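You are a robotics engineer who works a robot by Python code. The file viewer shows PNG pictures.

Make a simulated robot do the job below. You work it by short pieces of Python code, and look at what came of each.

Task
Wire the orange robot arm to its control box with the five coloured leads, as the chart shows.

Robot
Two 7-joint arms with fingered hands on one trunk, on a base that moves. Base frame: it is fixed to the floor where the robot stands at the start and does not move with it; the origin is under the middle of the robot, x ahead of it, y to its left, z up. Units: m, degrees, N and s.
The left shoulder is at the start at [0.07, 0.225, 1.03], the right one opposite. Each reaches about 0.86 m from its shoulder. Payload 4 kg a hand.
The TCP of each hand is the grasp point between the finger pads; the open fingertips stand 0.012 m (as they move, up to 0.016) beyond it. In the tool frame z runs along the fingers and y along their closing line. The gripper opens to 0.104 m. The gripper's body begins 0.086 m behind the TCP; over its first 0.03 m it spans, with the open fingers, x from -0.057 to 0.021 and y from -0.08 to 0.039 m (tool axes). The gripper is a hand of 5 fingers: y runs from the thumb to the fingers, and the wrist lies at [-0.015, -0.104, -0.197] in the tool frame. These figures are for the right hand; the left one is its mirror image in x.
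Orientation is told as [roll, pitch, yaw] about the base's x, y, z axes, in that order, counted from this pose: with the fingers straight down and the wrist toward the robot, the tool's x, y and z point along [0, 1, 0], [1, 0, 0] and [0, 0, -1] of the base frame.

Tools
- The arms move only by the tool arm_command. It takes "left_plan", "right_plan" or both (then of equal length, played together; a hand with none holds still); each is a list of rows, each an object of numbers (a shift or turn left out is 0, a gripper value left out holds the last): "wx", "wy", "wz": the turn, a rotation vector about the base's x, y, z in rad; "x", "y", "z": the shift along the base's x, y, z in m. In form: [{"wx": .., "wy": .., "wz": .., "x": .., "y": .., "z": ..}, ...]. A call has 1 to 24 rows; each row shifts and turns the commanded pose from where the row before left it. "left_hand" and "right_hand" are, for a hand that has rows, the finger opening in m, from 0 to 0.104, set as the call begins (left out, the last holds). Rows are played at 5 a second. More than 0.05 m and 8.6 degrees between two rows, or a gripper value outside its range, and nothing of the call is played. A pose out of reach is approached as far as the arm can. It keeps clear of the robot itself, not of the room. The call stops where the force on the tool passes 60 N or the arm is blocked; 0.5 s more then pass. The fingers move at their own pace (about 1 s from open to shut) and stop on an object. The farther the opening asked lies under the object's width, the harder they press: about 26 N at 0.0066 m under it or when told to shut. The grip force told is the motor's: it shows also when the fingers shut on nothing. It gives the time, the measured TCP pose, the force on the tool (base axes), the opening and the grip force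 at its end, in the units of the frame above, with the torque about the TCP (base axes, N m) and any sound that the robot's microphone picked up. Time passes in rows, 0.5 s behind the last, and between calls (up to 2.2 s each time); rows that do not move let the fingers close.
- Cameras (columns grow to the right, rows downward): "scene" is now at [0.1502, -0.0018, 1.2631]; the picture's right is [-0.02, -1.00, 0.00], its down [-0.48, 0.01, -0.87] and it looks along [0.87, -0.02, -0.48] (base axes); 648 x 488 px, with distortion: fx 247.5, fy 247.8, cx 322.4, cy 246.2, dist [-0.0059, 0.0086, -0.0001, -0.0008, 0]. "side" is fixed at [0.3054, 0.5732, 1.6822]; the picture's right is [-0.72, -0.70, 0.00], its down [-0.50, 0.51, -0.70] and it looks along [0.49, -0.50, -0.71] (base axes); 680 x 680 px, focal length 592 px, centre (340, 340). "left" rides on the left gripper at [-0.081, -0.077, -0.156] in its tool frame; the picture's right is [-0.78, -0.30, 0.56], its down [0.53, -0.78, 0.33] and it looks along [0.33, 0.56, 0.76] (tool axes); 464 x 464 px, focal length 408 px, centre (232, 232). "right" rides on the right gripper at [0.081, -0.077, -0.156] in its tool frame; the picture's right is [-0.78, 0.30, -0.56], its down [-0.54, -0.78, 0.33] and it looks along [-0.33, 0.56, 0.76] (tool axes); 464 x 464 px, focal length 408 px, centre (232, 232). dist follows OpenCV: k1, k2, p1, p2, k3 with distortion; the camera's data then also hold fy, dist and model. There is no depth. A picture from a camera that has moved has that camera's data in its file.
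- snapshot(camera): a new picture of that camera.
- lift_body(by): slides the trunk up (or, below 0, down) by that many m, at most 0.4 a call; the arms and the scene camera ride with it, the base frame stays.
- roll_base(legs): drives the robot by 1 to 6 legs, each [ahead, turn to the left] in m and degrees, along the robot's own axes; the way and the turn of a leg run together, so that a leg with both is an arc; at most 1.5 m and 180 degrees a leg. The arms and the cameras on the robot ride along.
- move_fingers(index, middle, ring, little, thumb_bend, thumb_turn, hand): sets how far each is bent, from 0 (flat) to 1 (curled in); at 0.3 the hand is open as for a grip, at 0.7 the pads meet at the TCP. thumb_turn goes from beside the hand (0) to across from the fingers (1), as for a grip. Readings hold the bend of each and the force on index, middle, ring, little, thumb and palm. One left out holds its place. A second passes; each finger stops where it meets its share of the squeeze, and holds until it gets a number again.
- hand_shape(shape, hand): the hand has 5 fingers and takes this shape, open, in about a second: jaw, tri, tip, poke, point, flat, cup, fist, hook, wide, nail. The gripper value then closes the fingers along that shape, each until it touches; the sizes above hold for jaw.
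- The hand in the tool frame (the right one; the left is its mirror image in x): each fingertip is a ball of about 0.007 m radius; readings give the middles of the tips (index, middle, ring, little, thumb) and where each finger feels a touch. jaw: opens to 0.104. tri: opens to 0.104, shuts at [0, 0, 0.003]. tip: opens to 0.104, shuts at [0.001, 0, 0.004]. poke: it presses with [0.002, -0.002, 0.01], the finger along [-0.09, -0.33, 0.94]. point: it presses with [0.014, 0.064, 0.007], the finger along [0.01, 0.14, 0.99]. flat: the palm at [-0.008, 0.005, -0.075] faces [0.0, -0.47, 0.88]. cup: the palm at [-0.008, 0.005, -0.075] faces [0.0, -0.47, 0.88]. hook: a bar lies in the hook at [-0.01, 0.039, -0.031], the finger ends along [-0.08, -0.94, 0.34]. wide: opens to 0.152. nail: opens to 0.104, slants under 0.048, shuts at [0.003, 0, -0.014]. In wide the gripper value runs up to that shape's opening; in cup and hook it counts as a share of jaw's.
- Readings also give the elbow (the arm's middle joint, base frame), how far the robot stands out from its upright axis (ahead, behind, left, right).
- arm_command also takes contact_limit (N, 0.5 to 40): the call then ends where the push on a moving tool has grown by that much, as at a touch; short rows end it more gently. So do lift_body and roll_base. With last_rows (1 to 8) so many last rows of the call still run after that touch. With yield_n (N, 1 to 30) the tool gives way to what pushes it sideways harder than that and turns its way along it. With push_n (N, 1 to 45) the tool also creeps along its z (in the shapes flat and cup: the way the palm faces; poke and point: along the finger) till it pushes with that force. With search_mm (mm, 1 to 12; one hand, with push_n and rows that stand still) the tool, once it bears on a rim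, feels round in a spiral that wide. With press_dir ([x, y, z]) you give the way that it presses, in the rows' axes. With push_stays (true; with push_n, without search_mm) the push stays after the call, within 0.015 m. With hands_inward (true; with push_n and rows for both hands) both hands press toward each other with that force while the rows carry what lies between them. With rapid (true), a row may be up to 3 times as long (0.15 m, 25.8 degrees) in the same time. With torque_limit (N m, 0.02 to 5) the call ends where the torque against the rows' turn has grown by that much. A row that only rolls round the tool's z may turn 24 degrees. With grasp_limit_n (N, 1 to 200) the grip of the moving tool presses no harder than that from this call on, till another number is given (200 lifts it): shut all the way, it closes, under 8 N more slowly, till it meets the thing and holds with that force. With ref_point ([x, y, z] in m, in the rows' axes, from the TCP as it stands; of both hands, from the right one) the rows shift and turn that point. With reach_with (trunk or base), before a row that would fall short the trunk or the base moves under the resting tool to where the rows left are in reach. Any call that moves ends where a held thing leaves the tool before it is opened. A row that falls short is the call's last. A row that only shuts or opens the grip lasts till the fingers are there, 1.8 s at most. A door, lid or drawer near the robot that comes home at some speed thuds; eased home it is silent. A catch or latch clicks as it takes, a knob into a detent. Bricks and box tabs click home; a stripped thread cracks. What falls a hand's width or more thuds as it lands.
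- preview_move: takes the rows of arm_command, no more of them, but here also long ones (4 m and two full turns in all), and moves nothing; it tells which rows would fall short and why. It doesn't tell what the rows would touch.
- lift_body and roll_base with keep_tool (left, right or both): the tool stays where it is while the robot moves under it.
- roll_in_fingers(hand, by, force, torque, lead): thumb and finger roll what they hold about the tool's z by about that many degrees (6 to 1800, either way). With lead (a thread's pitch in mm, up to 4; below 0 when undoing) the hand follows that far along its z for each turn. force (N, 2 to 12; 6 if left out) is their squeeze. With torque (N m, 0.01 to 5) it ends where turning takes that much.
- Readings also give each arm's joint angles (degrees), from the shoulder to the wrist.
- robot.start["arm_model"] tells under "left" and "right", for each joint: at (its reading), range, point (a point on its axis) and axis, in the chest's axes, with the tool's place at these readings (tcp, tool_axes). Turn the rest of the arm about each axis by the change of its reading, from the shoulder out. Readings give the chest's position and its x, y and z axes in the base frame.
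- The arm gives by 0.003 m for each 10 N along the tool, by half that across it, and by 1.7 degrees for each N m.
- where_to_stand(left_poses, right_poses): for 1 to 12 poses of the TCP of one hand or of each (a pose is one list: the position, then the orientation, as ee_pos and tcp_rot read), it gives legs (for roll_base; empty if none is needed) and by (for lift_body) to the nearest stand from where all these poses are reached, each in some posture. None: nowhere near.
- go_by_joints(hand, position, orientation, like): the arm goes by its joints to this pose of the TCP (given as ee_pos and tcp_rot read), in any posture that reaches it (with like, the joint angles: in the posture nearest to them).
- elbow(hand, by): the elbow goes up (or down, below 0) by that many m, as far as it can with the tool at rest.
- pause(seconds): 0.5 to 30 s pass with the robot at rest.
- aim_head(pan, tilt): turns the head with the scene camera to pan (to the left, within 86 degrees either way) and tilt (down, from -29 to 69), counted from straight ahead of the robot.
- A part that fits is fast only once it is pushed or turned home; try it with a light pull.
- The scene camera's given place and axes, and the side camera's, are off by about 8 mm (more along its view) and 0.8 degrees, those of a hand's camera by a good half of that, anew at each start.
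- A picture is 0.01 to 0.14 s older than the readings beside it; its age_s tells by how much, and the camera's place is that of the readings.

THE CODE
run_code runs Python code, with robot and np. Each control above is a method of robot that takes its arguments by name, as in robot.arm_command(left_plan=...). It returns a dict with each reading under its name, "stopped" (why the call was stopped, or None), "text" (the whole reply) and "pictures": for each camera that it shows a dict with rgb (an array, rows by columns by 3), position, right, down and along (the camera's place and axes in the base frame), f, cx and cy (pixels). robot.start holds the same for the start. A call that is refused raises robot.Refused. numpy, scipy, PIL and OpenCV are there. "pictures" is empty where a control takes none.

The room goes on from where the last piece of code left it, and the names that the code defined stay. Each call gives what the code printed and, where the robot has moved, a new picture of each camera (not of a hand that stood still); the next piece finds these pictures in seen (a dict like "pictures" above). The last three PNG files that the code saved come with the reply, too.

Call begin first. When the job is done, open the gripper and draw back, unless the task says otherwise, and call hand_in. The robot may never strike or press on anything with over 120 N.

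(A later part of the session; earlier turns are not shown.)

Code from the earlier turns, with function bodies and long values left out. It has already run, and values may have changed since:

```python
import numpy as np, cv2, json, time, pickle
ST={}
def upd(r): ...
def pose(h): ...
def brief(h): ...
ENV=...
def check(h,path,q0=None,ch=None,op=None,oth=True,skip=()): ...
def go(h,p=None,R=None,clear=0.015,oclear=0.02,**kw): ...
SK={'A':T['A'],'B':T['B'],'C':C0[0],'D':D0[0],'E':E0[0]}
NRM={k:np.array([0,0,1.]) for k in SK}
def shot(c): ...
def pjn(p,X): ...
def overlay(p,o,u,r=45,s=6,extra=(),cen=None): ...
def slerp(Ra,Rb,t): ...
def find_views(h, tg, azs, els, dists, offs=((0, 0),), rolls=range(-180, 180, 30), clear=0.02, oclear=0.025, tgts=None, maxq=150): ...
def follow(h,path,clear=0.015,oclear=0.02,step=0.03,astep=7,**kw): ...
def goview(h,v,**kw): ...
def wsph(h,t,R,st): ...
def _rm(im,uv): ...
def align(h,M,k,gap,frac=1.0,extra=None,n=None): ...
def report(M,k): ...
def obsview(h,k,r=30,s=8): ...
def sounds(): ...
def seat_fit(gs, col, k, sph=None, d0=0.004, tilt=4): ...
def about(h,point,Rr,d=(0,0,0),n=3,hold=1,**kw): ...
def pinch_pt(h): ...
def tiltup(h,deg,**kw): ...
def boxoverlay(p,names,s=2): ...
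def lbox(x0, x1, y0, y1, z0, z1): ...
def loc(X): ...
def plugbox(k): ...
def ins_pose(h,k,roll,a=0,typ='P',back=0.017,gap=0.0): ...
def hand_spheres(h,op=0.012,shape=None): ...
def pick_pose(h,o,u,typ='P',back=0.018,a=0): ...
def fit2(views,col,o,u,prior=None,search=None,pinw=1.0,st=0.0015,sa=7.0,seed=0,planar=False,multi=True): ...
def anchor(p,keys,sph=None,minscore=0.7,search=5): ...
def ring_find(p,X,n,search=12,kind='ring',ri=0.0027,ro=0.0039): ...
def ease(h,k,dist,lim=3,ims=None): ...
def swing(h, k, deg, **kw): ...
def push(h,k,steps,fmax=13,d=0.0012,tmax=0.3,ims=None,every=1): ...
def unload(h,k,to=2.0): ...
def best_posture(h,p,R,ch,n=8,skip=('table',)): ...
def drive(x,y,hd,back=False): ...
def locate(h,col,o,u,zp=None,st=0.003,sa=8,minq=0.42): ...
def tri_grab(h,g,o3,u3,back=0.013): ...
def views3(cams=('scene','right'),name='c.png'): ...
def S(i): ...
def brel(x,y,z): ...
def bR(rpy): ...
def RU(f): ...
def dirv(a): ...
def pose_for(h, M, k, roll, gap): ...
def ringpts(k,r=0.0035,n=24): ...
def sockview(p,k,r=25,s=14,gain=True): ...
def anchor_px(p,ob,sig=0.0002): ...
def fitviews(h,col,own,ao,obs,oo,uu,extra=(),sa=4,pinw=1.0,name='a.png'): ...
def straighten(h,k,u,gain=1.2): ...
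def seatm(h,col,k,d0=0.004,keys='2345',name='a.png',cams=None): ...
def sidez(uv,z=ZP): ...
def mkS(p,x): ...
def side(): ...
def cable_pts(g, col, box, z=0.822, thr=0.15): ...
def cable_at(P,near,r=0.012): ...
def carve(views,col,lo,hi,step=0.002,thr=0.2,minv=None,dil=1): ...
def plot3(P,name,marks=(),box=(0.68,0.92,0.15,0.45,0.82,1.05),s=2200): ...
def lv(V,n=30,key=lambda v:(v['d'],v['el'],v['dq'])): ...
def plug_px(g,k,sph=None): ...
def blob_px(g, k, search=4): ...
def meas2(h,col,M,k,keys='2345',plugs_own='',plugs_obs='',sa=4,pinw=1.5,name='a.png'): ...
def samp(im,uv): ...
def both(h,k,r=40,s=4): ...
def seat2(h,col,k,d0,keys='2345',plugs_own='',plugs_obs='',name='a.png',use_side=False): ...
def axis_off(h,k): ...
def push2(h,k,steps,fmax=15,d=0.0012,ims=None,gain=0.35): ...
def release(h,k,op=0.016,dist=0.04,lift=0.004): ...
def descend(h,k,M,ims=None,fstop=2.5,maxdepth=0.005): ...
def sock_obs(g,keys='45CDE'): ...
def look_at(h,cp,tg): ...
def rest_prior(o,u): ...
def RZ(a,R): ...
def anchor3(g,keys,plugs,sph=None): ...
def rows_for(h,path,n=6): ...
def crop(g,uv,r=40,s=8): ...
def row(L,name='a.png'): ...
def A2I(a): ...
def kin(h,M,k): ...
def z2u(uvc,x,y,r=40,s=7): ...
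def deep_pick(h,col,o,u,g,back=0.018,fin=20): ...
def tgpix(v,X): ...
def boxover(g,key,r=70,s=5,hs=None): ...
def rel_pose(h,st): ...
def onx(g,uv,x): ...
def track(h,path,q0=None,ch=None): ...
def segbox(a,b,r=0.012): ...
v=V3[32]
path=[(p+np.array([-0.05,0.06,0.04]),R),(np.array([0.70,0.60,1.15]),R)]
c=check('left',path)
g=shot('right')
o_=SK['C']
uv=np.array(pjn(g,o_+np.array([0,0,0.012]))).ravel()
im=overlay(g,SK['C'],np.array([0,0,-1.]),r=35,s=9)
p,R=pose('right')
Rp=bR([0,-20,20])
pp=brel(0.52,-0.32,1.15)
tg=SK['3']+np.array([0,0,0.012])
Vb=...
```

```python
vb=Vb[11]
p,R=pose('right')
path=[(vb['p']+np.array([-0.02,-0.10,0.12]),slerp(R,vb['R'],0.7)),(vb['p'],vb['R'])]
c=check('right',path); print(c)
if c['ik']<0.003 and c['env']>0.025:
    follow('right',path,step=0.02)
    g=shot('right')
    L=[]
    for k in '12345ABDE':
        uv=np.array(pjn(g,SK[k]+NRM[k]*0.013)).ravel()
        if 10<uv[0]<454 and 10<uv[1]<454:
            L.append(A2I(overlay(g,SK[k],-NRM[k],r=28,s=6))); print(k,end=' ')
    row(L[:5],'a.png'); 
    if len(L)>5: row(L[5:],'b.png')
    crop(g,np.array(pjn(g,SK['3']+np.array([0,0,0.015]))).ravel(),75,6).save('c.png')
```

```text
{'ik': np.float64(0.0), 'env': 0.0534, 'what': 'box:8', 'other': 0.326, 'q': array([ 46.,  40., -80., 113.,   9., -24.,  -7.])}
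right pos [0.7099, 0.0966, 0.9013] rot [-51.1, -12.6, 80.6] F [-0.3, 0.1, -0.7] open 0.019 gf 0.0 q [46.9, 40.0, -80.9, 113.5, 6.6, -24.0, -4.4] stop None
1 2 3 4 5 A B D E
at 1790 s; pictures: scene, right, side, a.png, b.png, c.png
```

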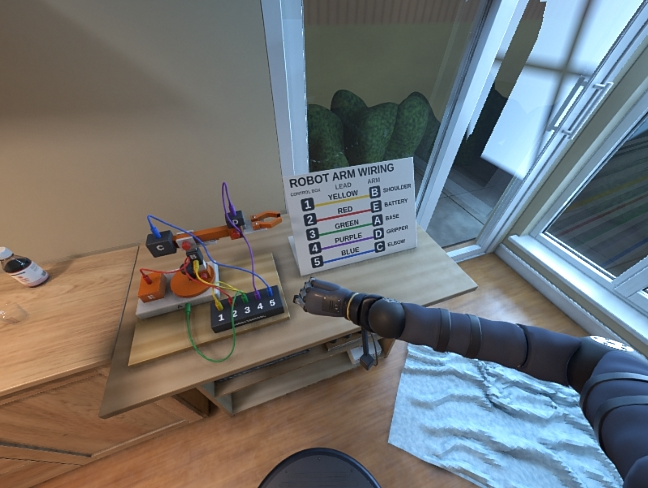

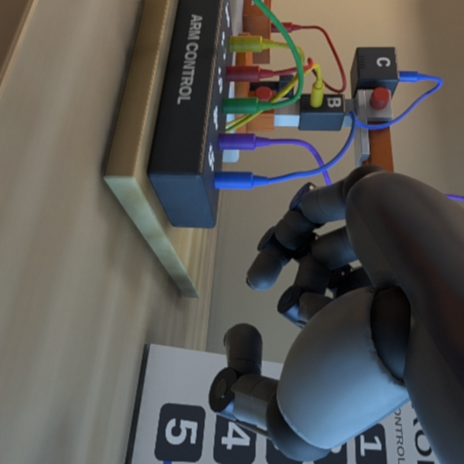

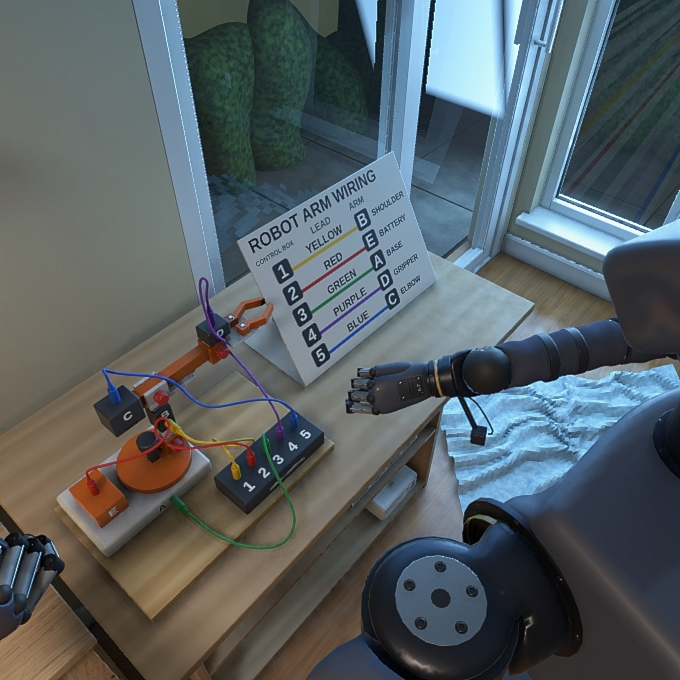

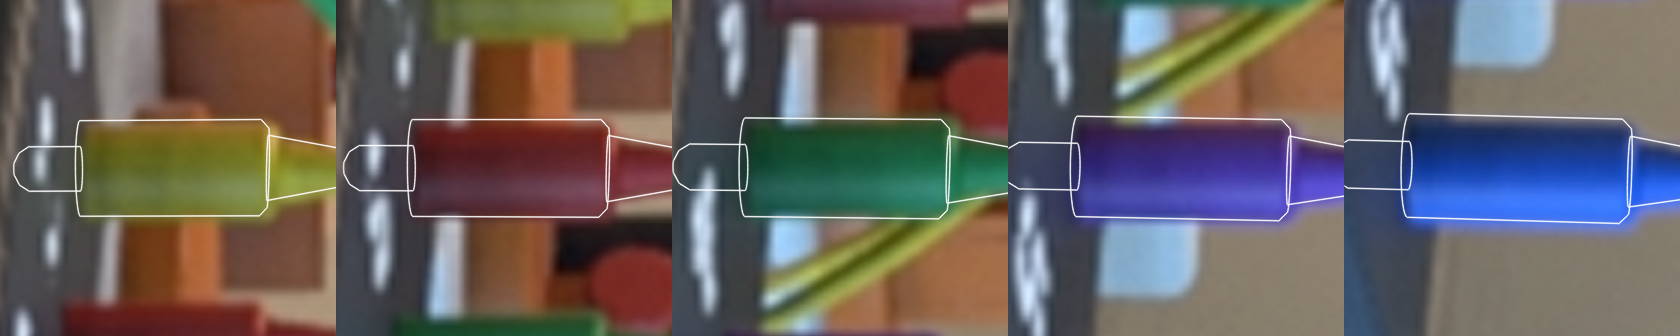

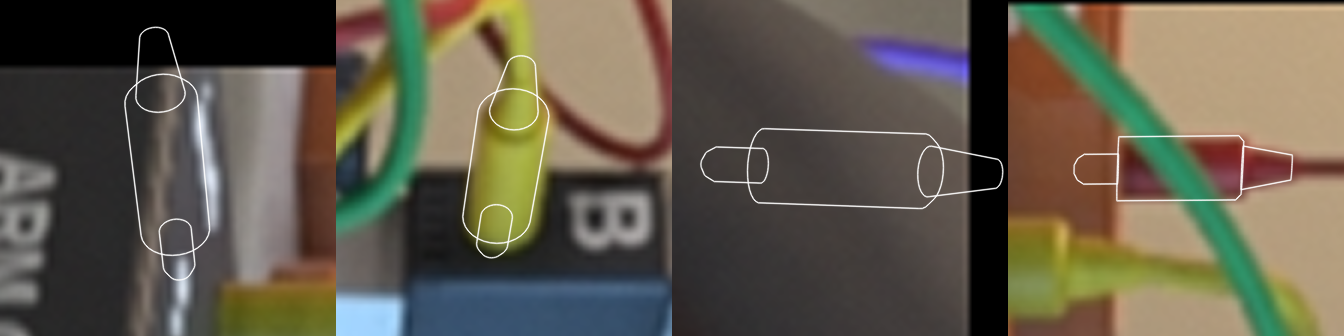

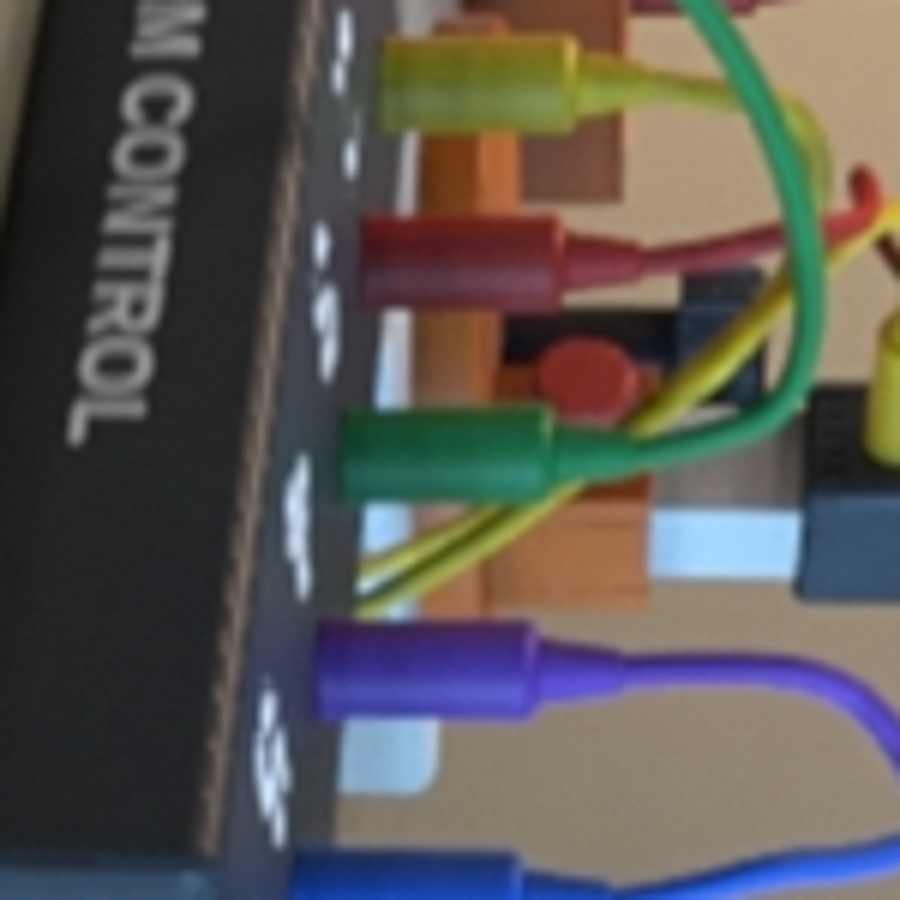

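```python
p,R=pose('right')
follow('right',[(p+np.array([0.0,-0.05,0.08]),R),(p+np.array([0.02,-0.05,0.22]),R)],step=0.025)
gD=shot('right'); print(np.round(np.array(gD['position'])-SK['D'],3),np.round(np.array(pjn(gD,SK['D'])).ravel()))
Va=find_views('left',SK['A']+NRM['A']*0.012,azs=[100,115],els=[15,25],dists=[0.30],offs=((0,0),(15,-15),(18,0),(0,-18)),clear=0.035,oclear=0.05)
lv(Va,n=8)
row([A2I(overlay(gD,SK['D'],-NRM['D'],r=30,s=8))])
```

```text
right pos [0.73, 0.0467, 1.1212] rot [-50.9, -12.6, 80.6] F [0.4, 0.3, 0.5] open 0.019 gf 0.0 q [91.4, 50.2, -90.8, 123.2, 50.7, -27.7, -10.6] stop None
[-0.33  -0.255  0.072] [203. 155.]
25 115 15 0.3 90 (18, 0) 25 [0.776 0.526 0.942] [  77.   87. -115.   80.    8.   68.   -1.]
4 100 15 0.3 120 (15, -15) 27 [0.816 0.534 0.969] [  81.   85. -117.   75.    7.   70.  -28.]
5 100 15 0.3 120 (18, 0) 29 [0.772 0.517 0.952] [  79.   84. -114.   74.   -6.   78.  -26.]
28 115 15 0.3 120 (18, 0) 29 [0.747 0.51  0.952] [  82.   96. -117.   94.   -2.   58.  -24.]
24 115 15 0.3 90 (15, -15) 32 [0.812 0.56  0.935] [  79.   90. -117.   81.   15.   55.   -2.]
23 115 15 0.3 60 (18, 0) 34 [0.795 0.542 0.918] [  71.   78. -118.   64.   22.   78.   22.]
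27 115 15 0.3 120 (15, -15) 38 [0.785 0.537 0.969] [  87.   98. -122.   95.   10.   49.  -30.]
3 100 15 0.3 90 (18, 0) 39 [0.804 0.525 0.942] [  74.   73. -112.   56.    4.   90.    1.]
at 1792 s; pictures: scene, right, side, a.png
```

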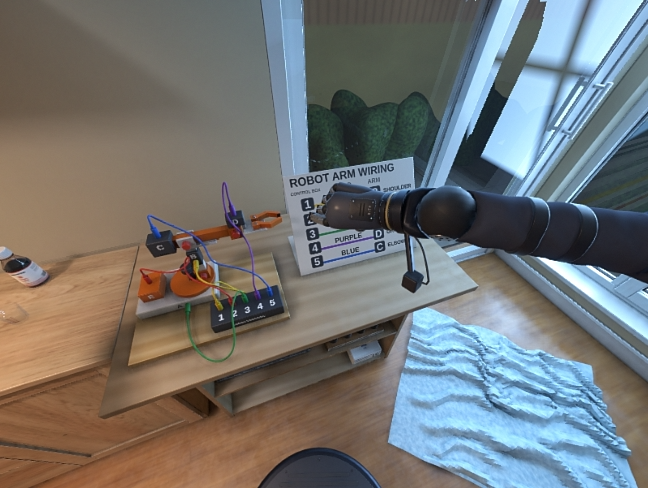

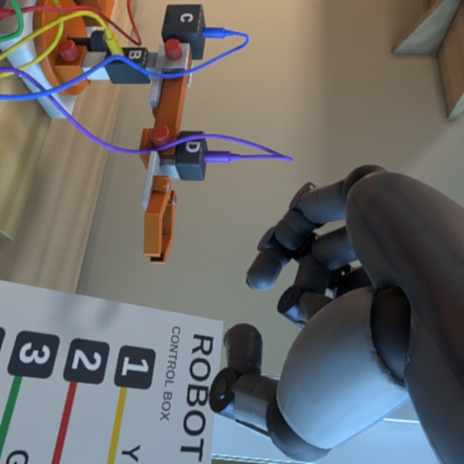

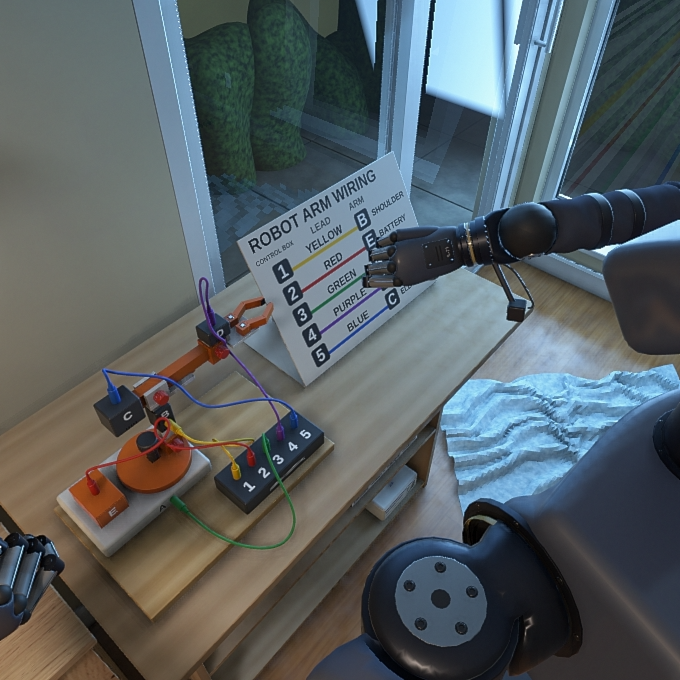

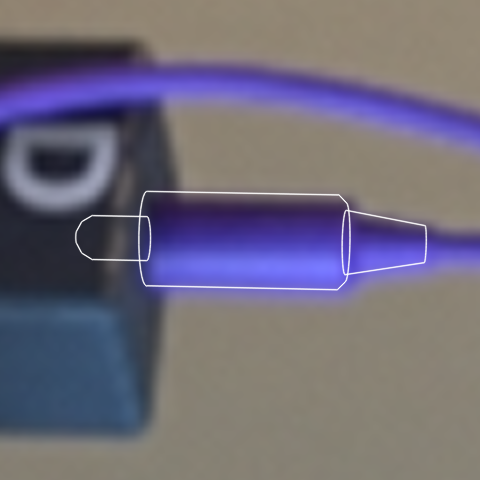

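```python
p,R=pose('right')
follow('right',[(np.array([0.70,-0.10,1.15]),slerp(R,Rp,0.6)),(pp,Rp)])
va=Va[28]; pa=va['p']+np.array([-0.01,0.03,0.01])
path=[(pa+np.array([-0.02,0.04,0.10]),va['R']),(pa,va['R'])]
c=check('left',path); print(c)
if c['ik']<0.003 and c['env']>0.03:
    follow('left',path,step=0.02)
    g=shot('left')
    row([A2I(overlay(g,SK[k],-NRM[k],r=30,s=7)) for k in 'ABE'])
```

```text
right pos [0.6387, -0.2271, 1.1492] rot [-0.2, -20.1, 5.0] F [0.4, -0.3, 0.6] open 0.019 gf 0.0 q [89.0, 85.9, -75.0, 121.4, 78.8, -47.5, 21.5] stop None
{'ik': np.float64(0.0), 'env': 0.0687, 'what': 'gcord:8', 'other': 0.326, 'q': array([  80.,   99., -114.,   92.,   -4.,   63.,  -23.])}
left pos [0.7356, 0.541, 0.9593] rot [71.6, 6.4, -129.7] F [0.4, 0.1, -0.2] open 0.0161 gf 0.0 q [76.1, 98.6, -111.6, 91.3, -2.7, 63.0, -24.9] stop None
at 1798 s; pictures: scene, right, left, side, a.png
```

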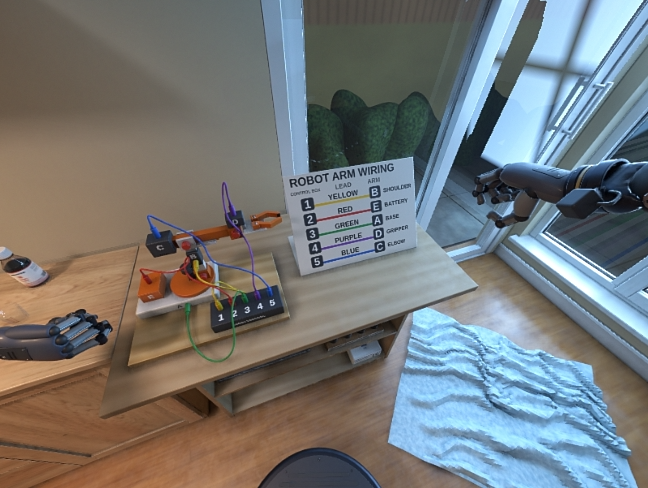

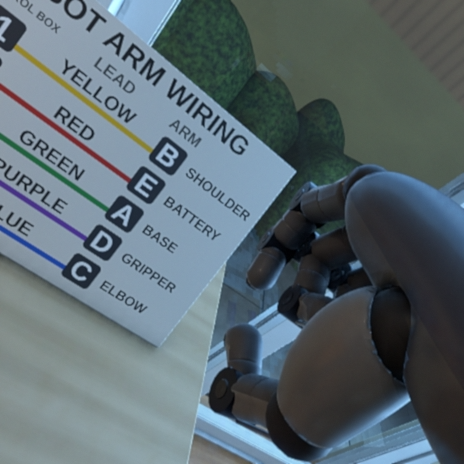

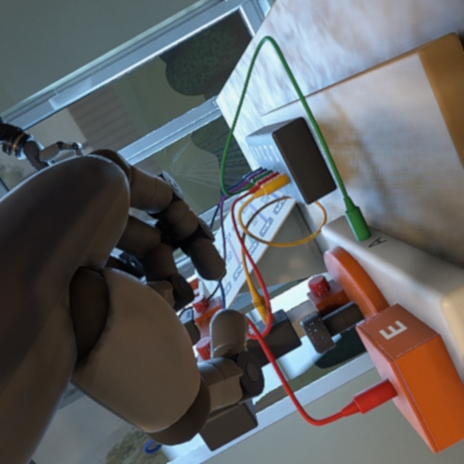

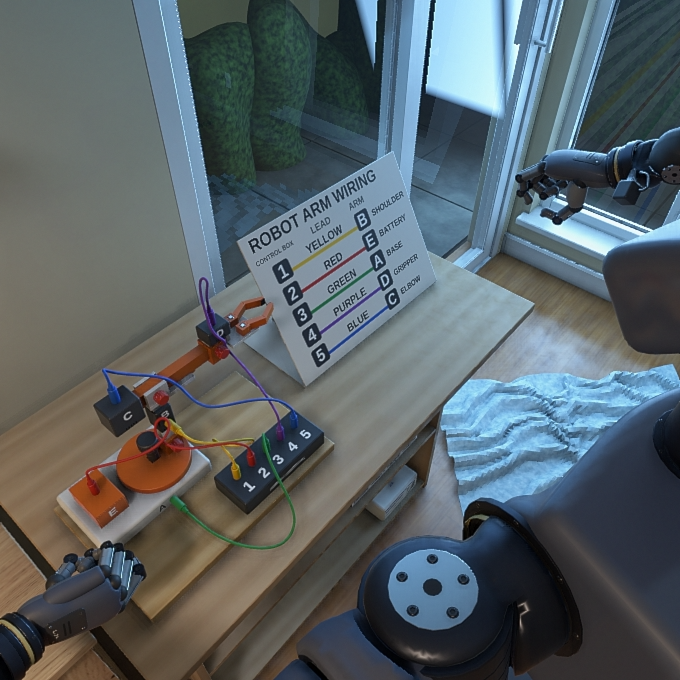

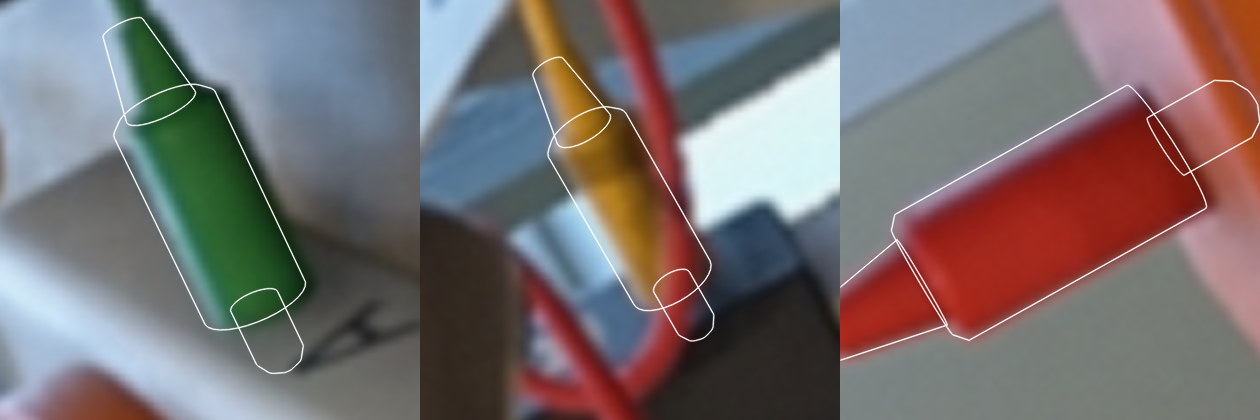

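```python
p,R=pose('left')
follow('left',[(p+np.array([-0.03,0.04,0.10]),R),(np.array([0.69,0.59,1.15]),R)])
r=robot.roll_base(legs=[[-0.18,0]]); upd(r); print(ST['robot x, y, heading'],r['stopped'])
r=robot.arm_command(left_plan=[{}]*5,right_plan=[{}]*5,left_hand=0.09,right_hand=0.09,grasp_limit_n=200); upd(r)
r=robot.pause(seconds=5); upd(r)
brief('left');brief('right')
gs=side()
crop(gs,(215,420),170,3).save('a.png')
```

```text
left pos [0.6919, 0.5901, 1.1517] rot [71.4, 6.4, -129.8] F [-0.2, -0.7, 0.4] open 0.016 gf 0.1 q [78.2, 116.8, -81.9, 98.0, -13.4, 79.4, 6.3] stop None
[0.0482, 0.2641, -15.3] None
left pos [0.517, 0.6377, 1.1504] rot [71.5, 6.4, -129.7] F [1.1, -0.1, -0.8] open 0.0933 gf 0.2 q [78.2, 116.8, -82.1, 98.1, -13.4, 79.4, 6.1] stop None
right pos [0.4624, -0.1773, 1.1476] rot [-0.1, -19.8, 5.2] F [0.3, 0.4, 0.8] open 0.0898 gf 0.1 q [89.1, 85.6, -74.6, 121.3, 79.2, -48.1, 21.4] stop None
at 1809 s; pictures: scene, right, left, side, a.png
```

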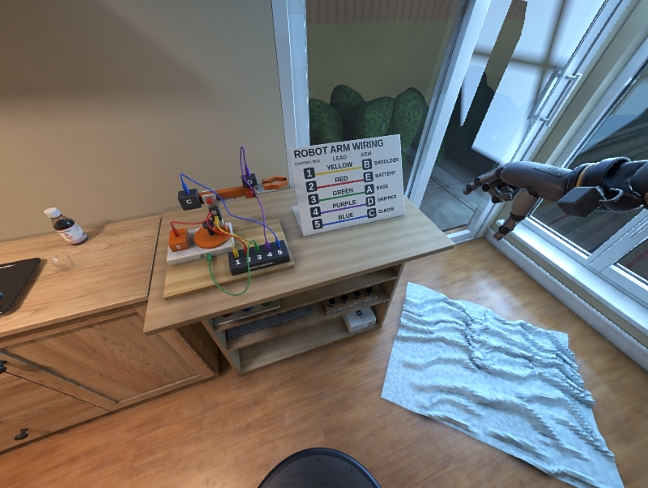

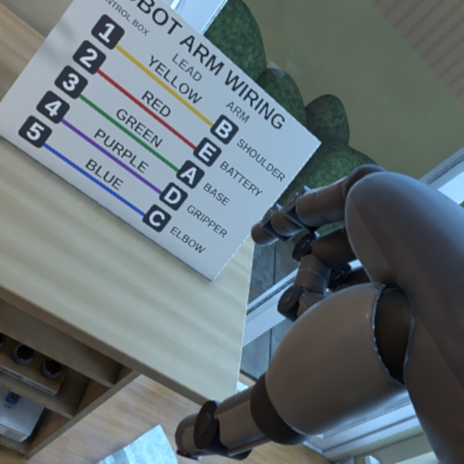

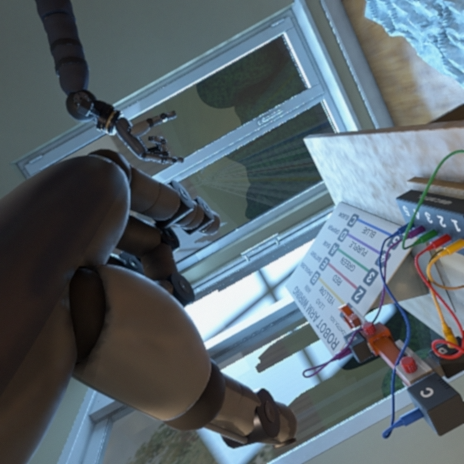

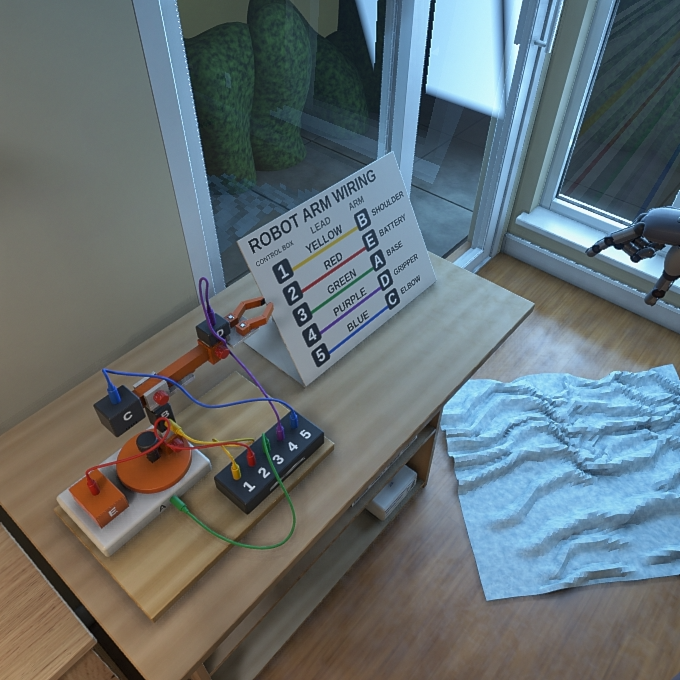

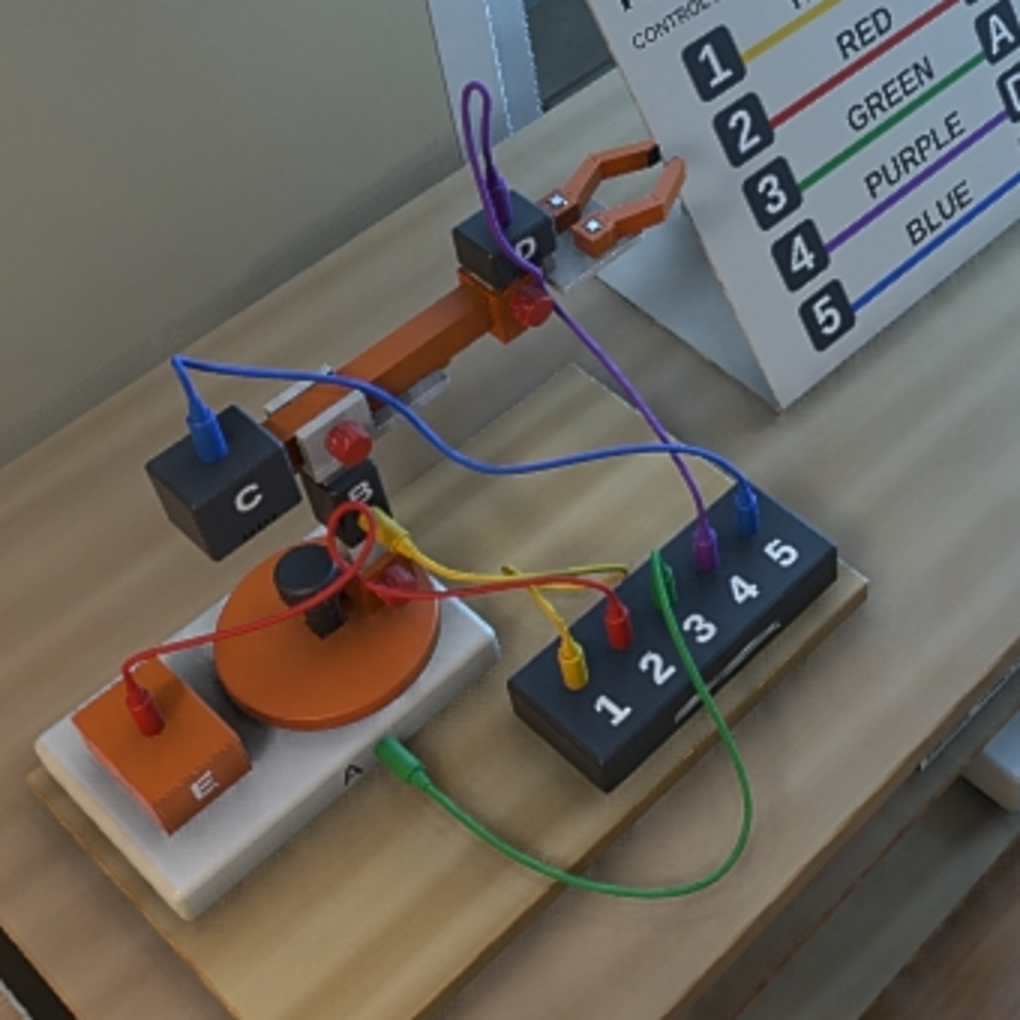

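Request:
hand_in()

```text
Handed in.
```

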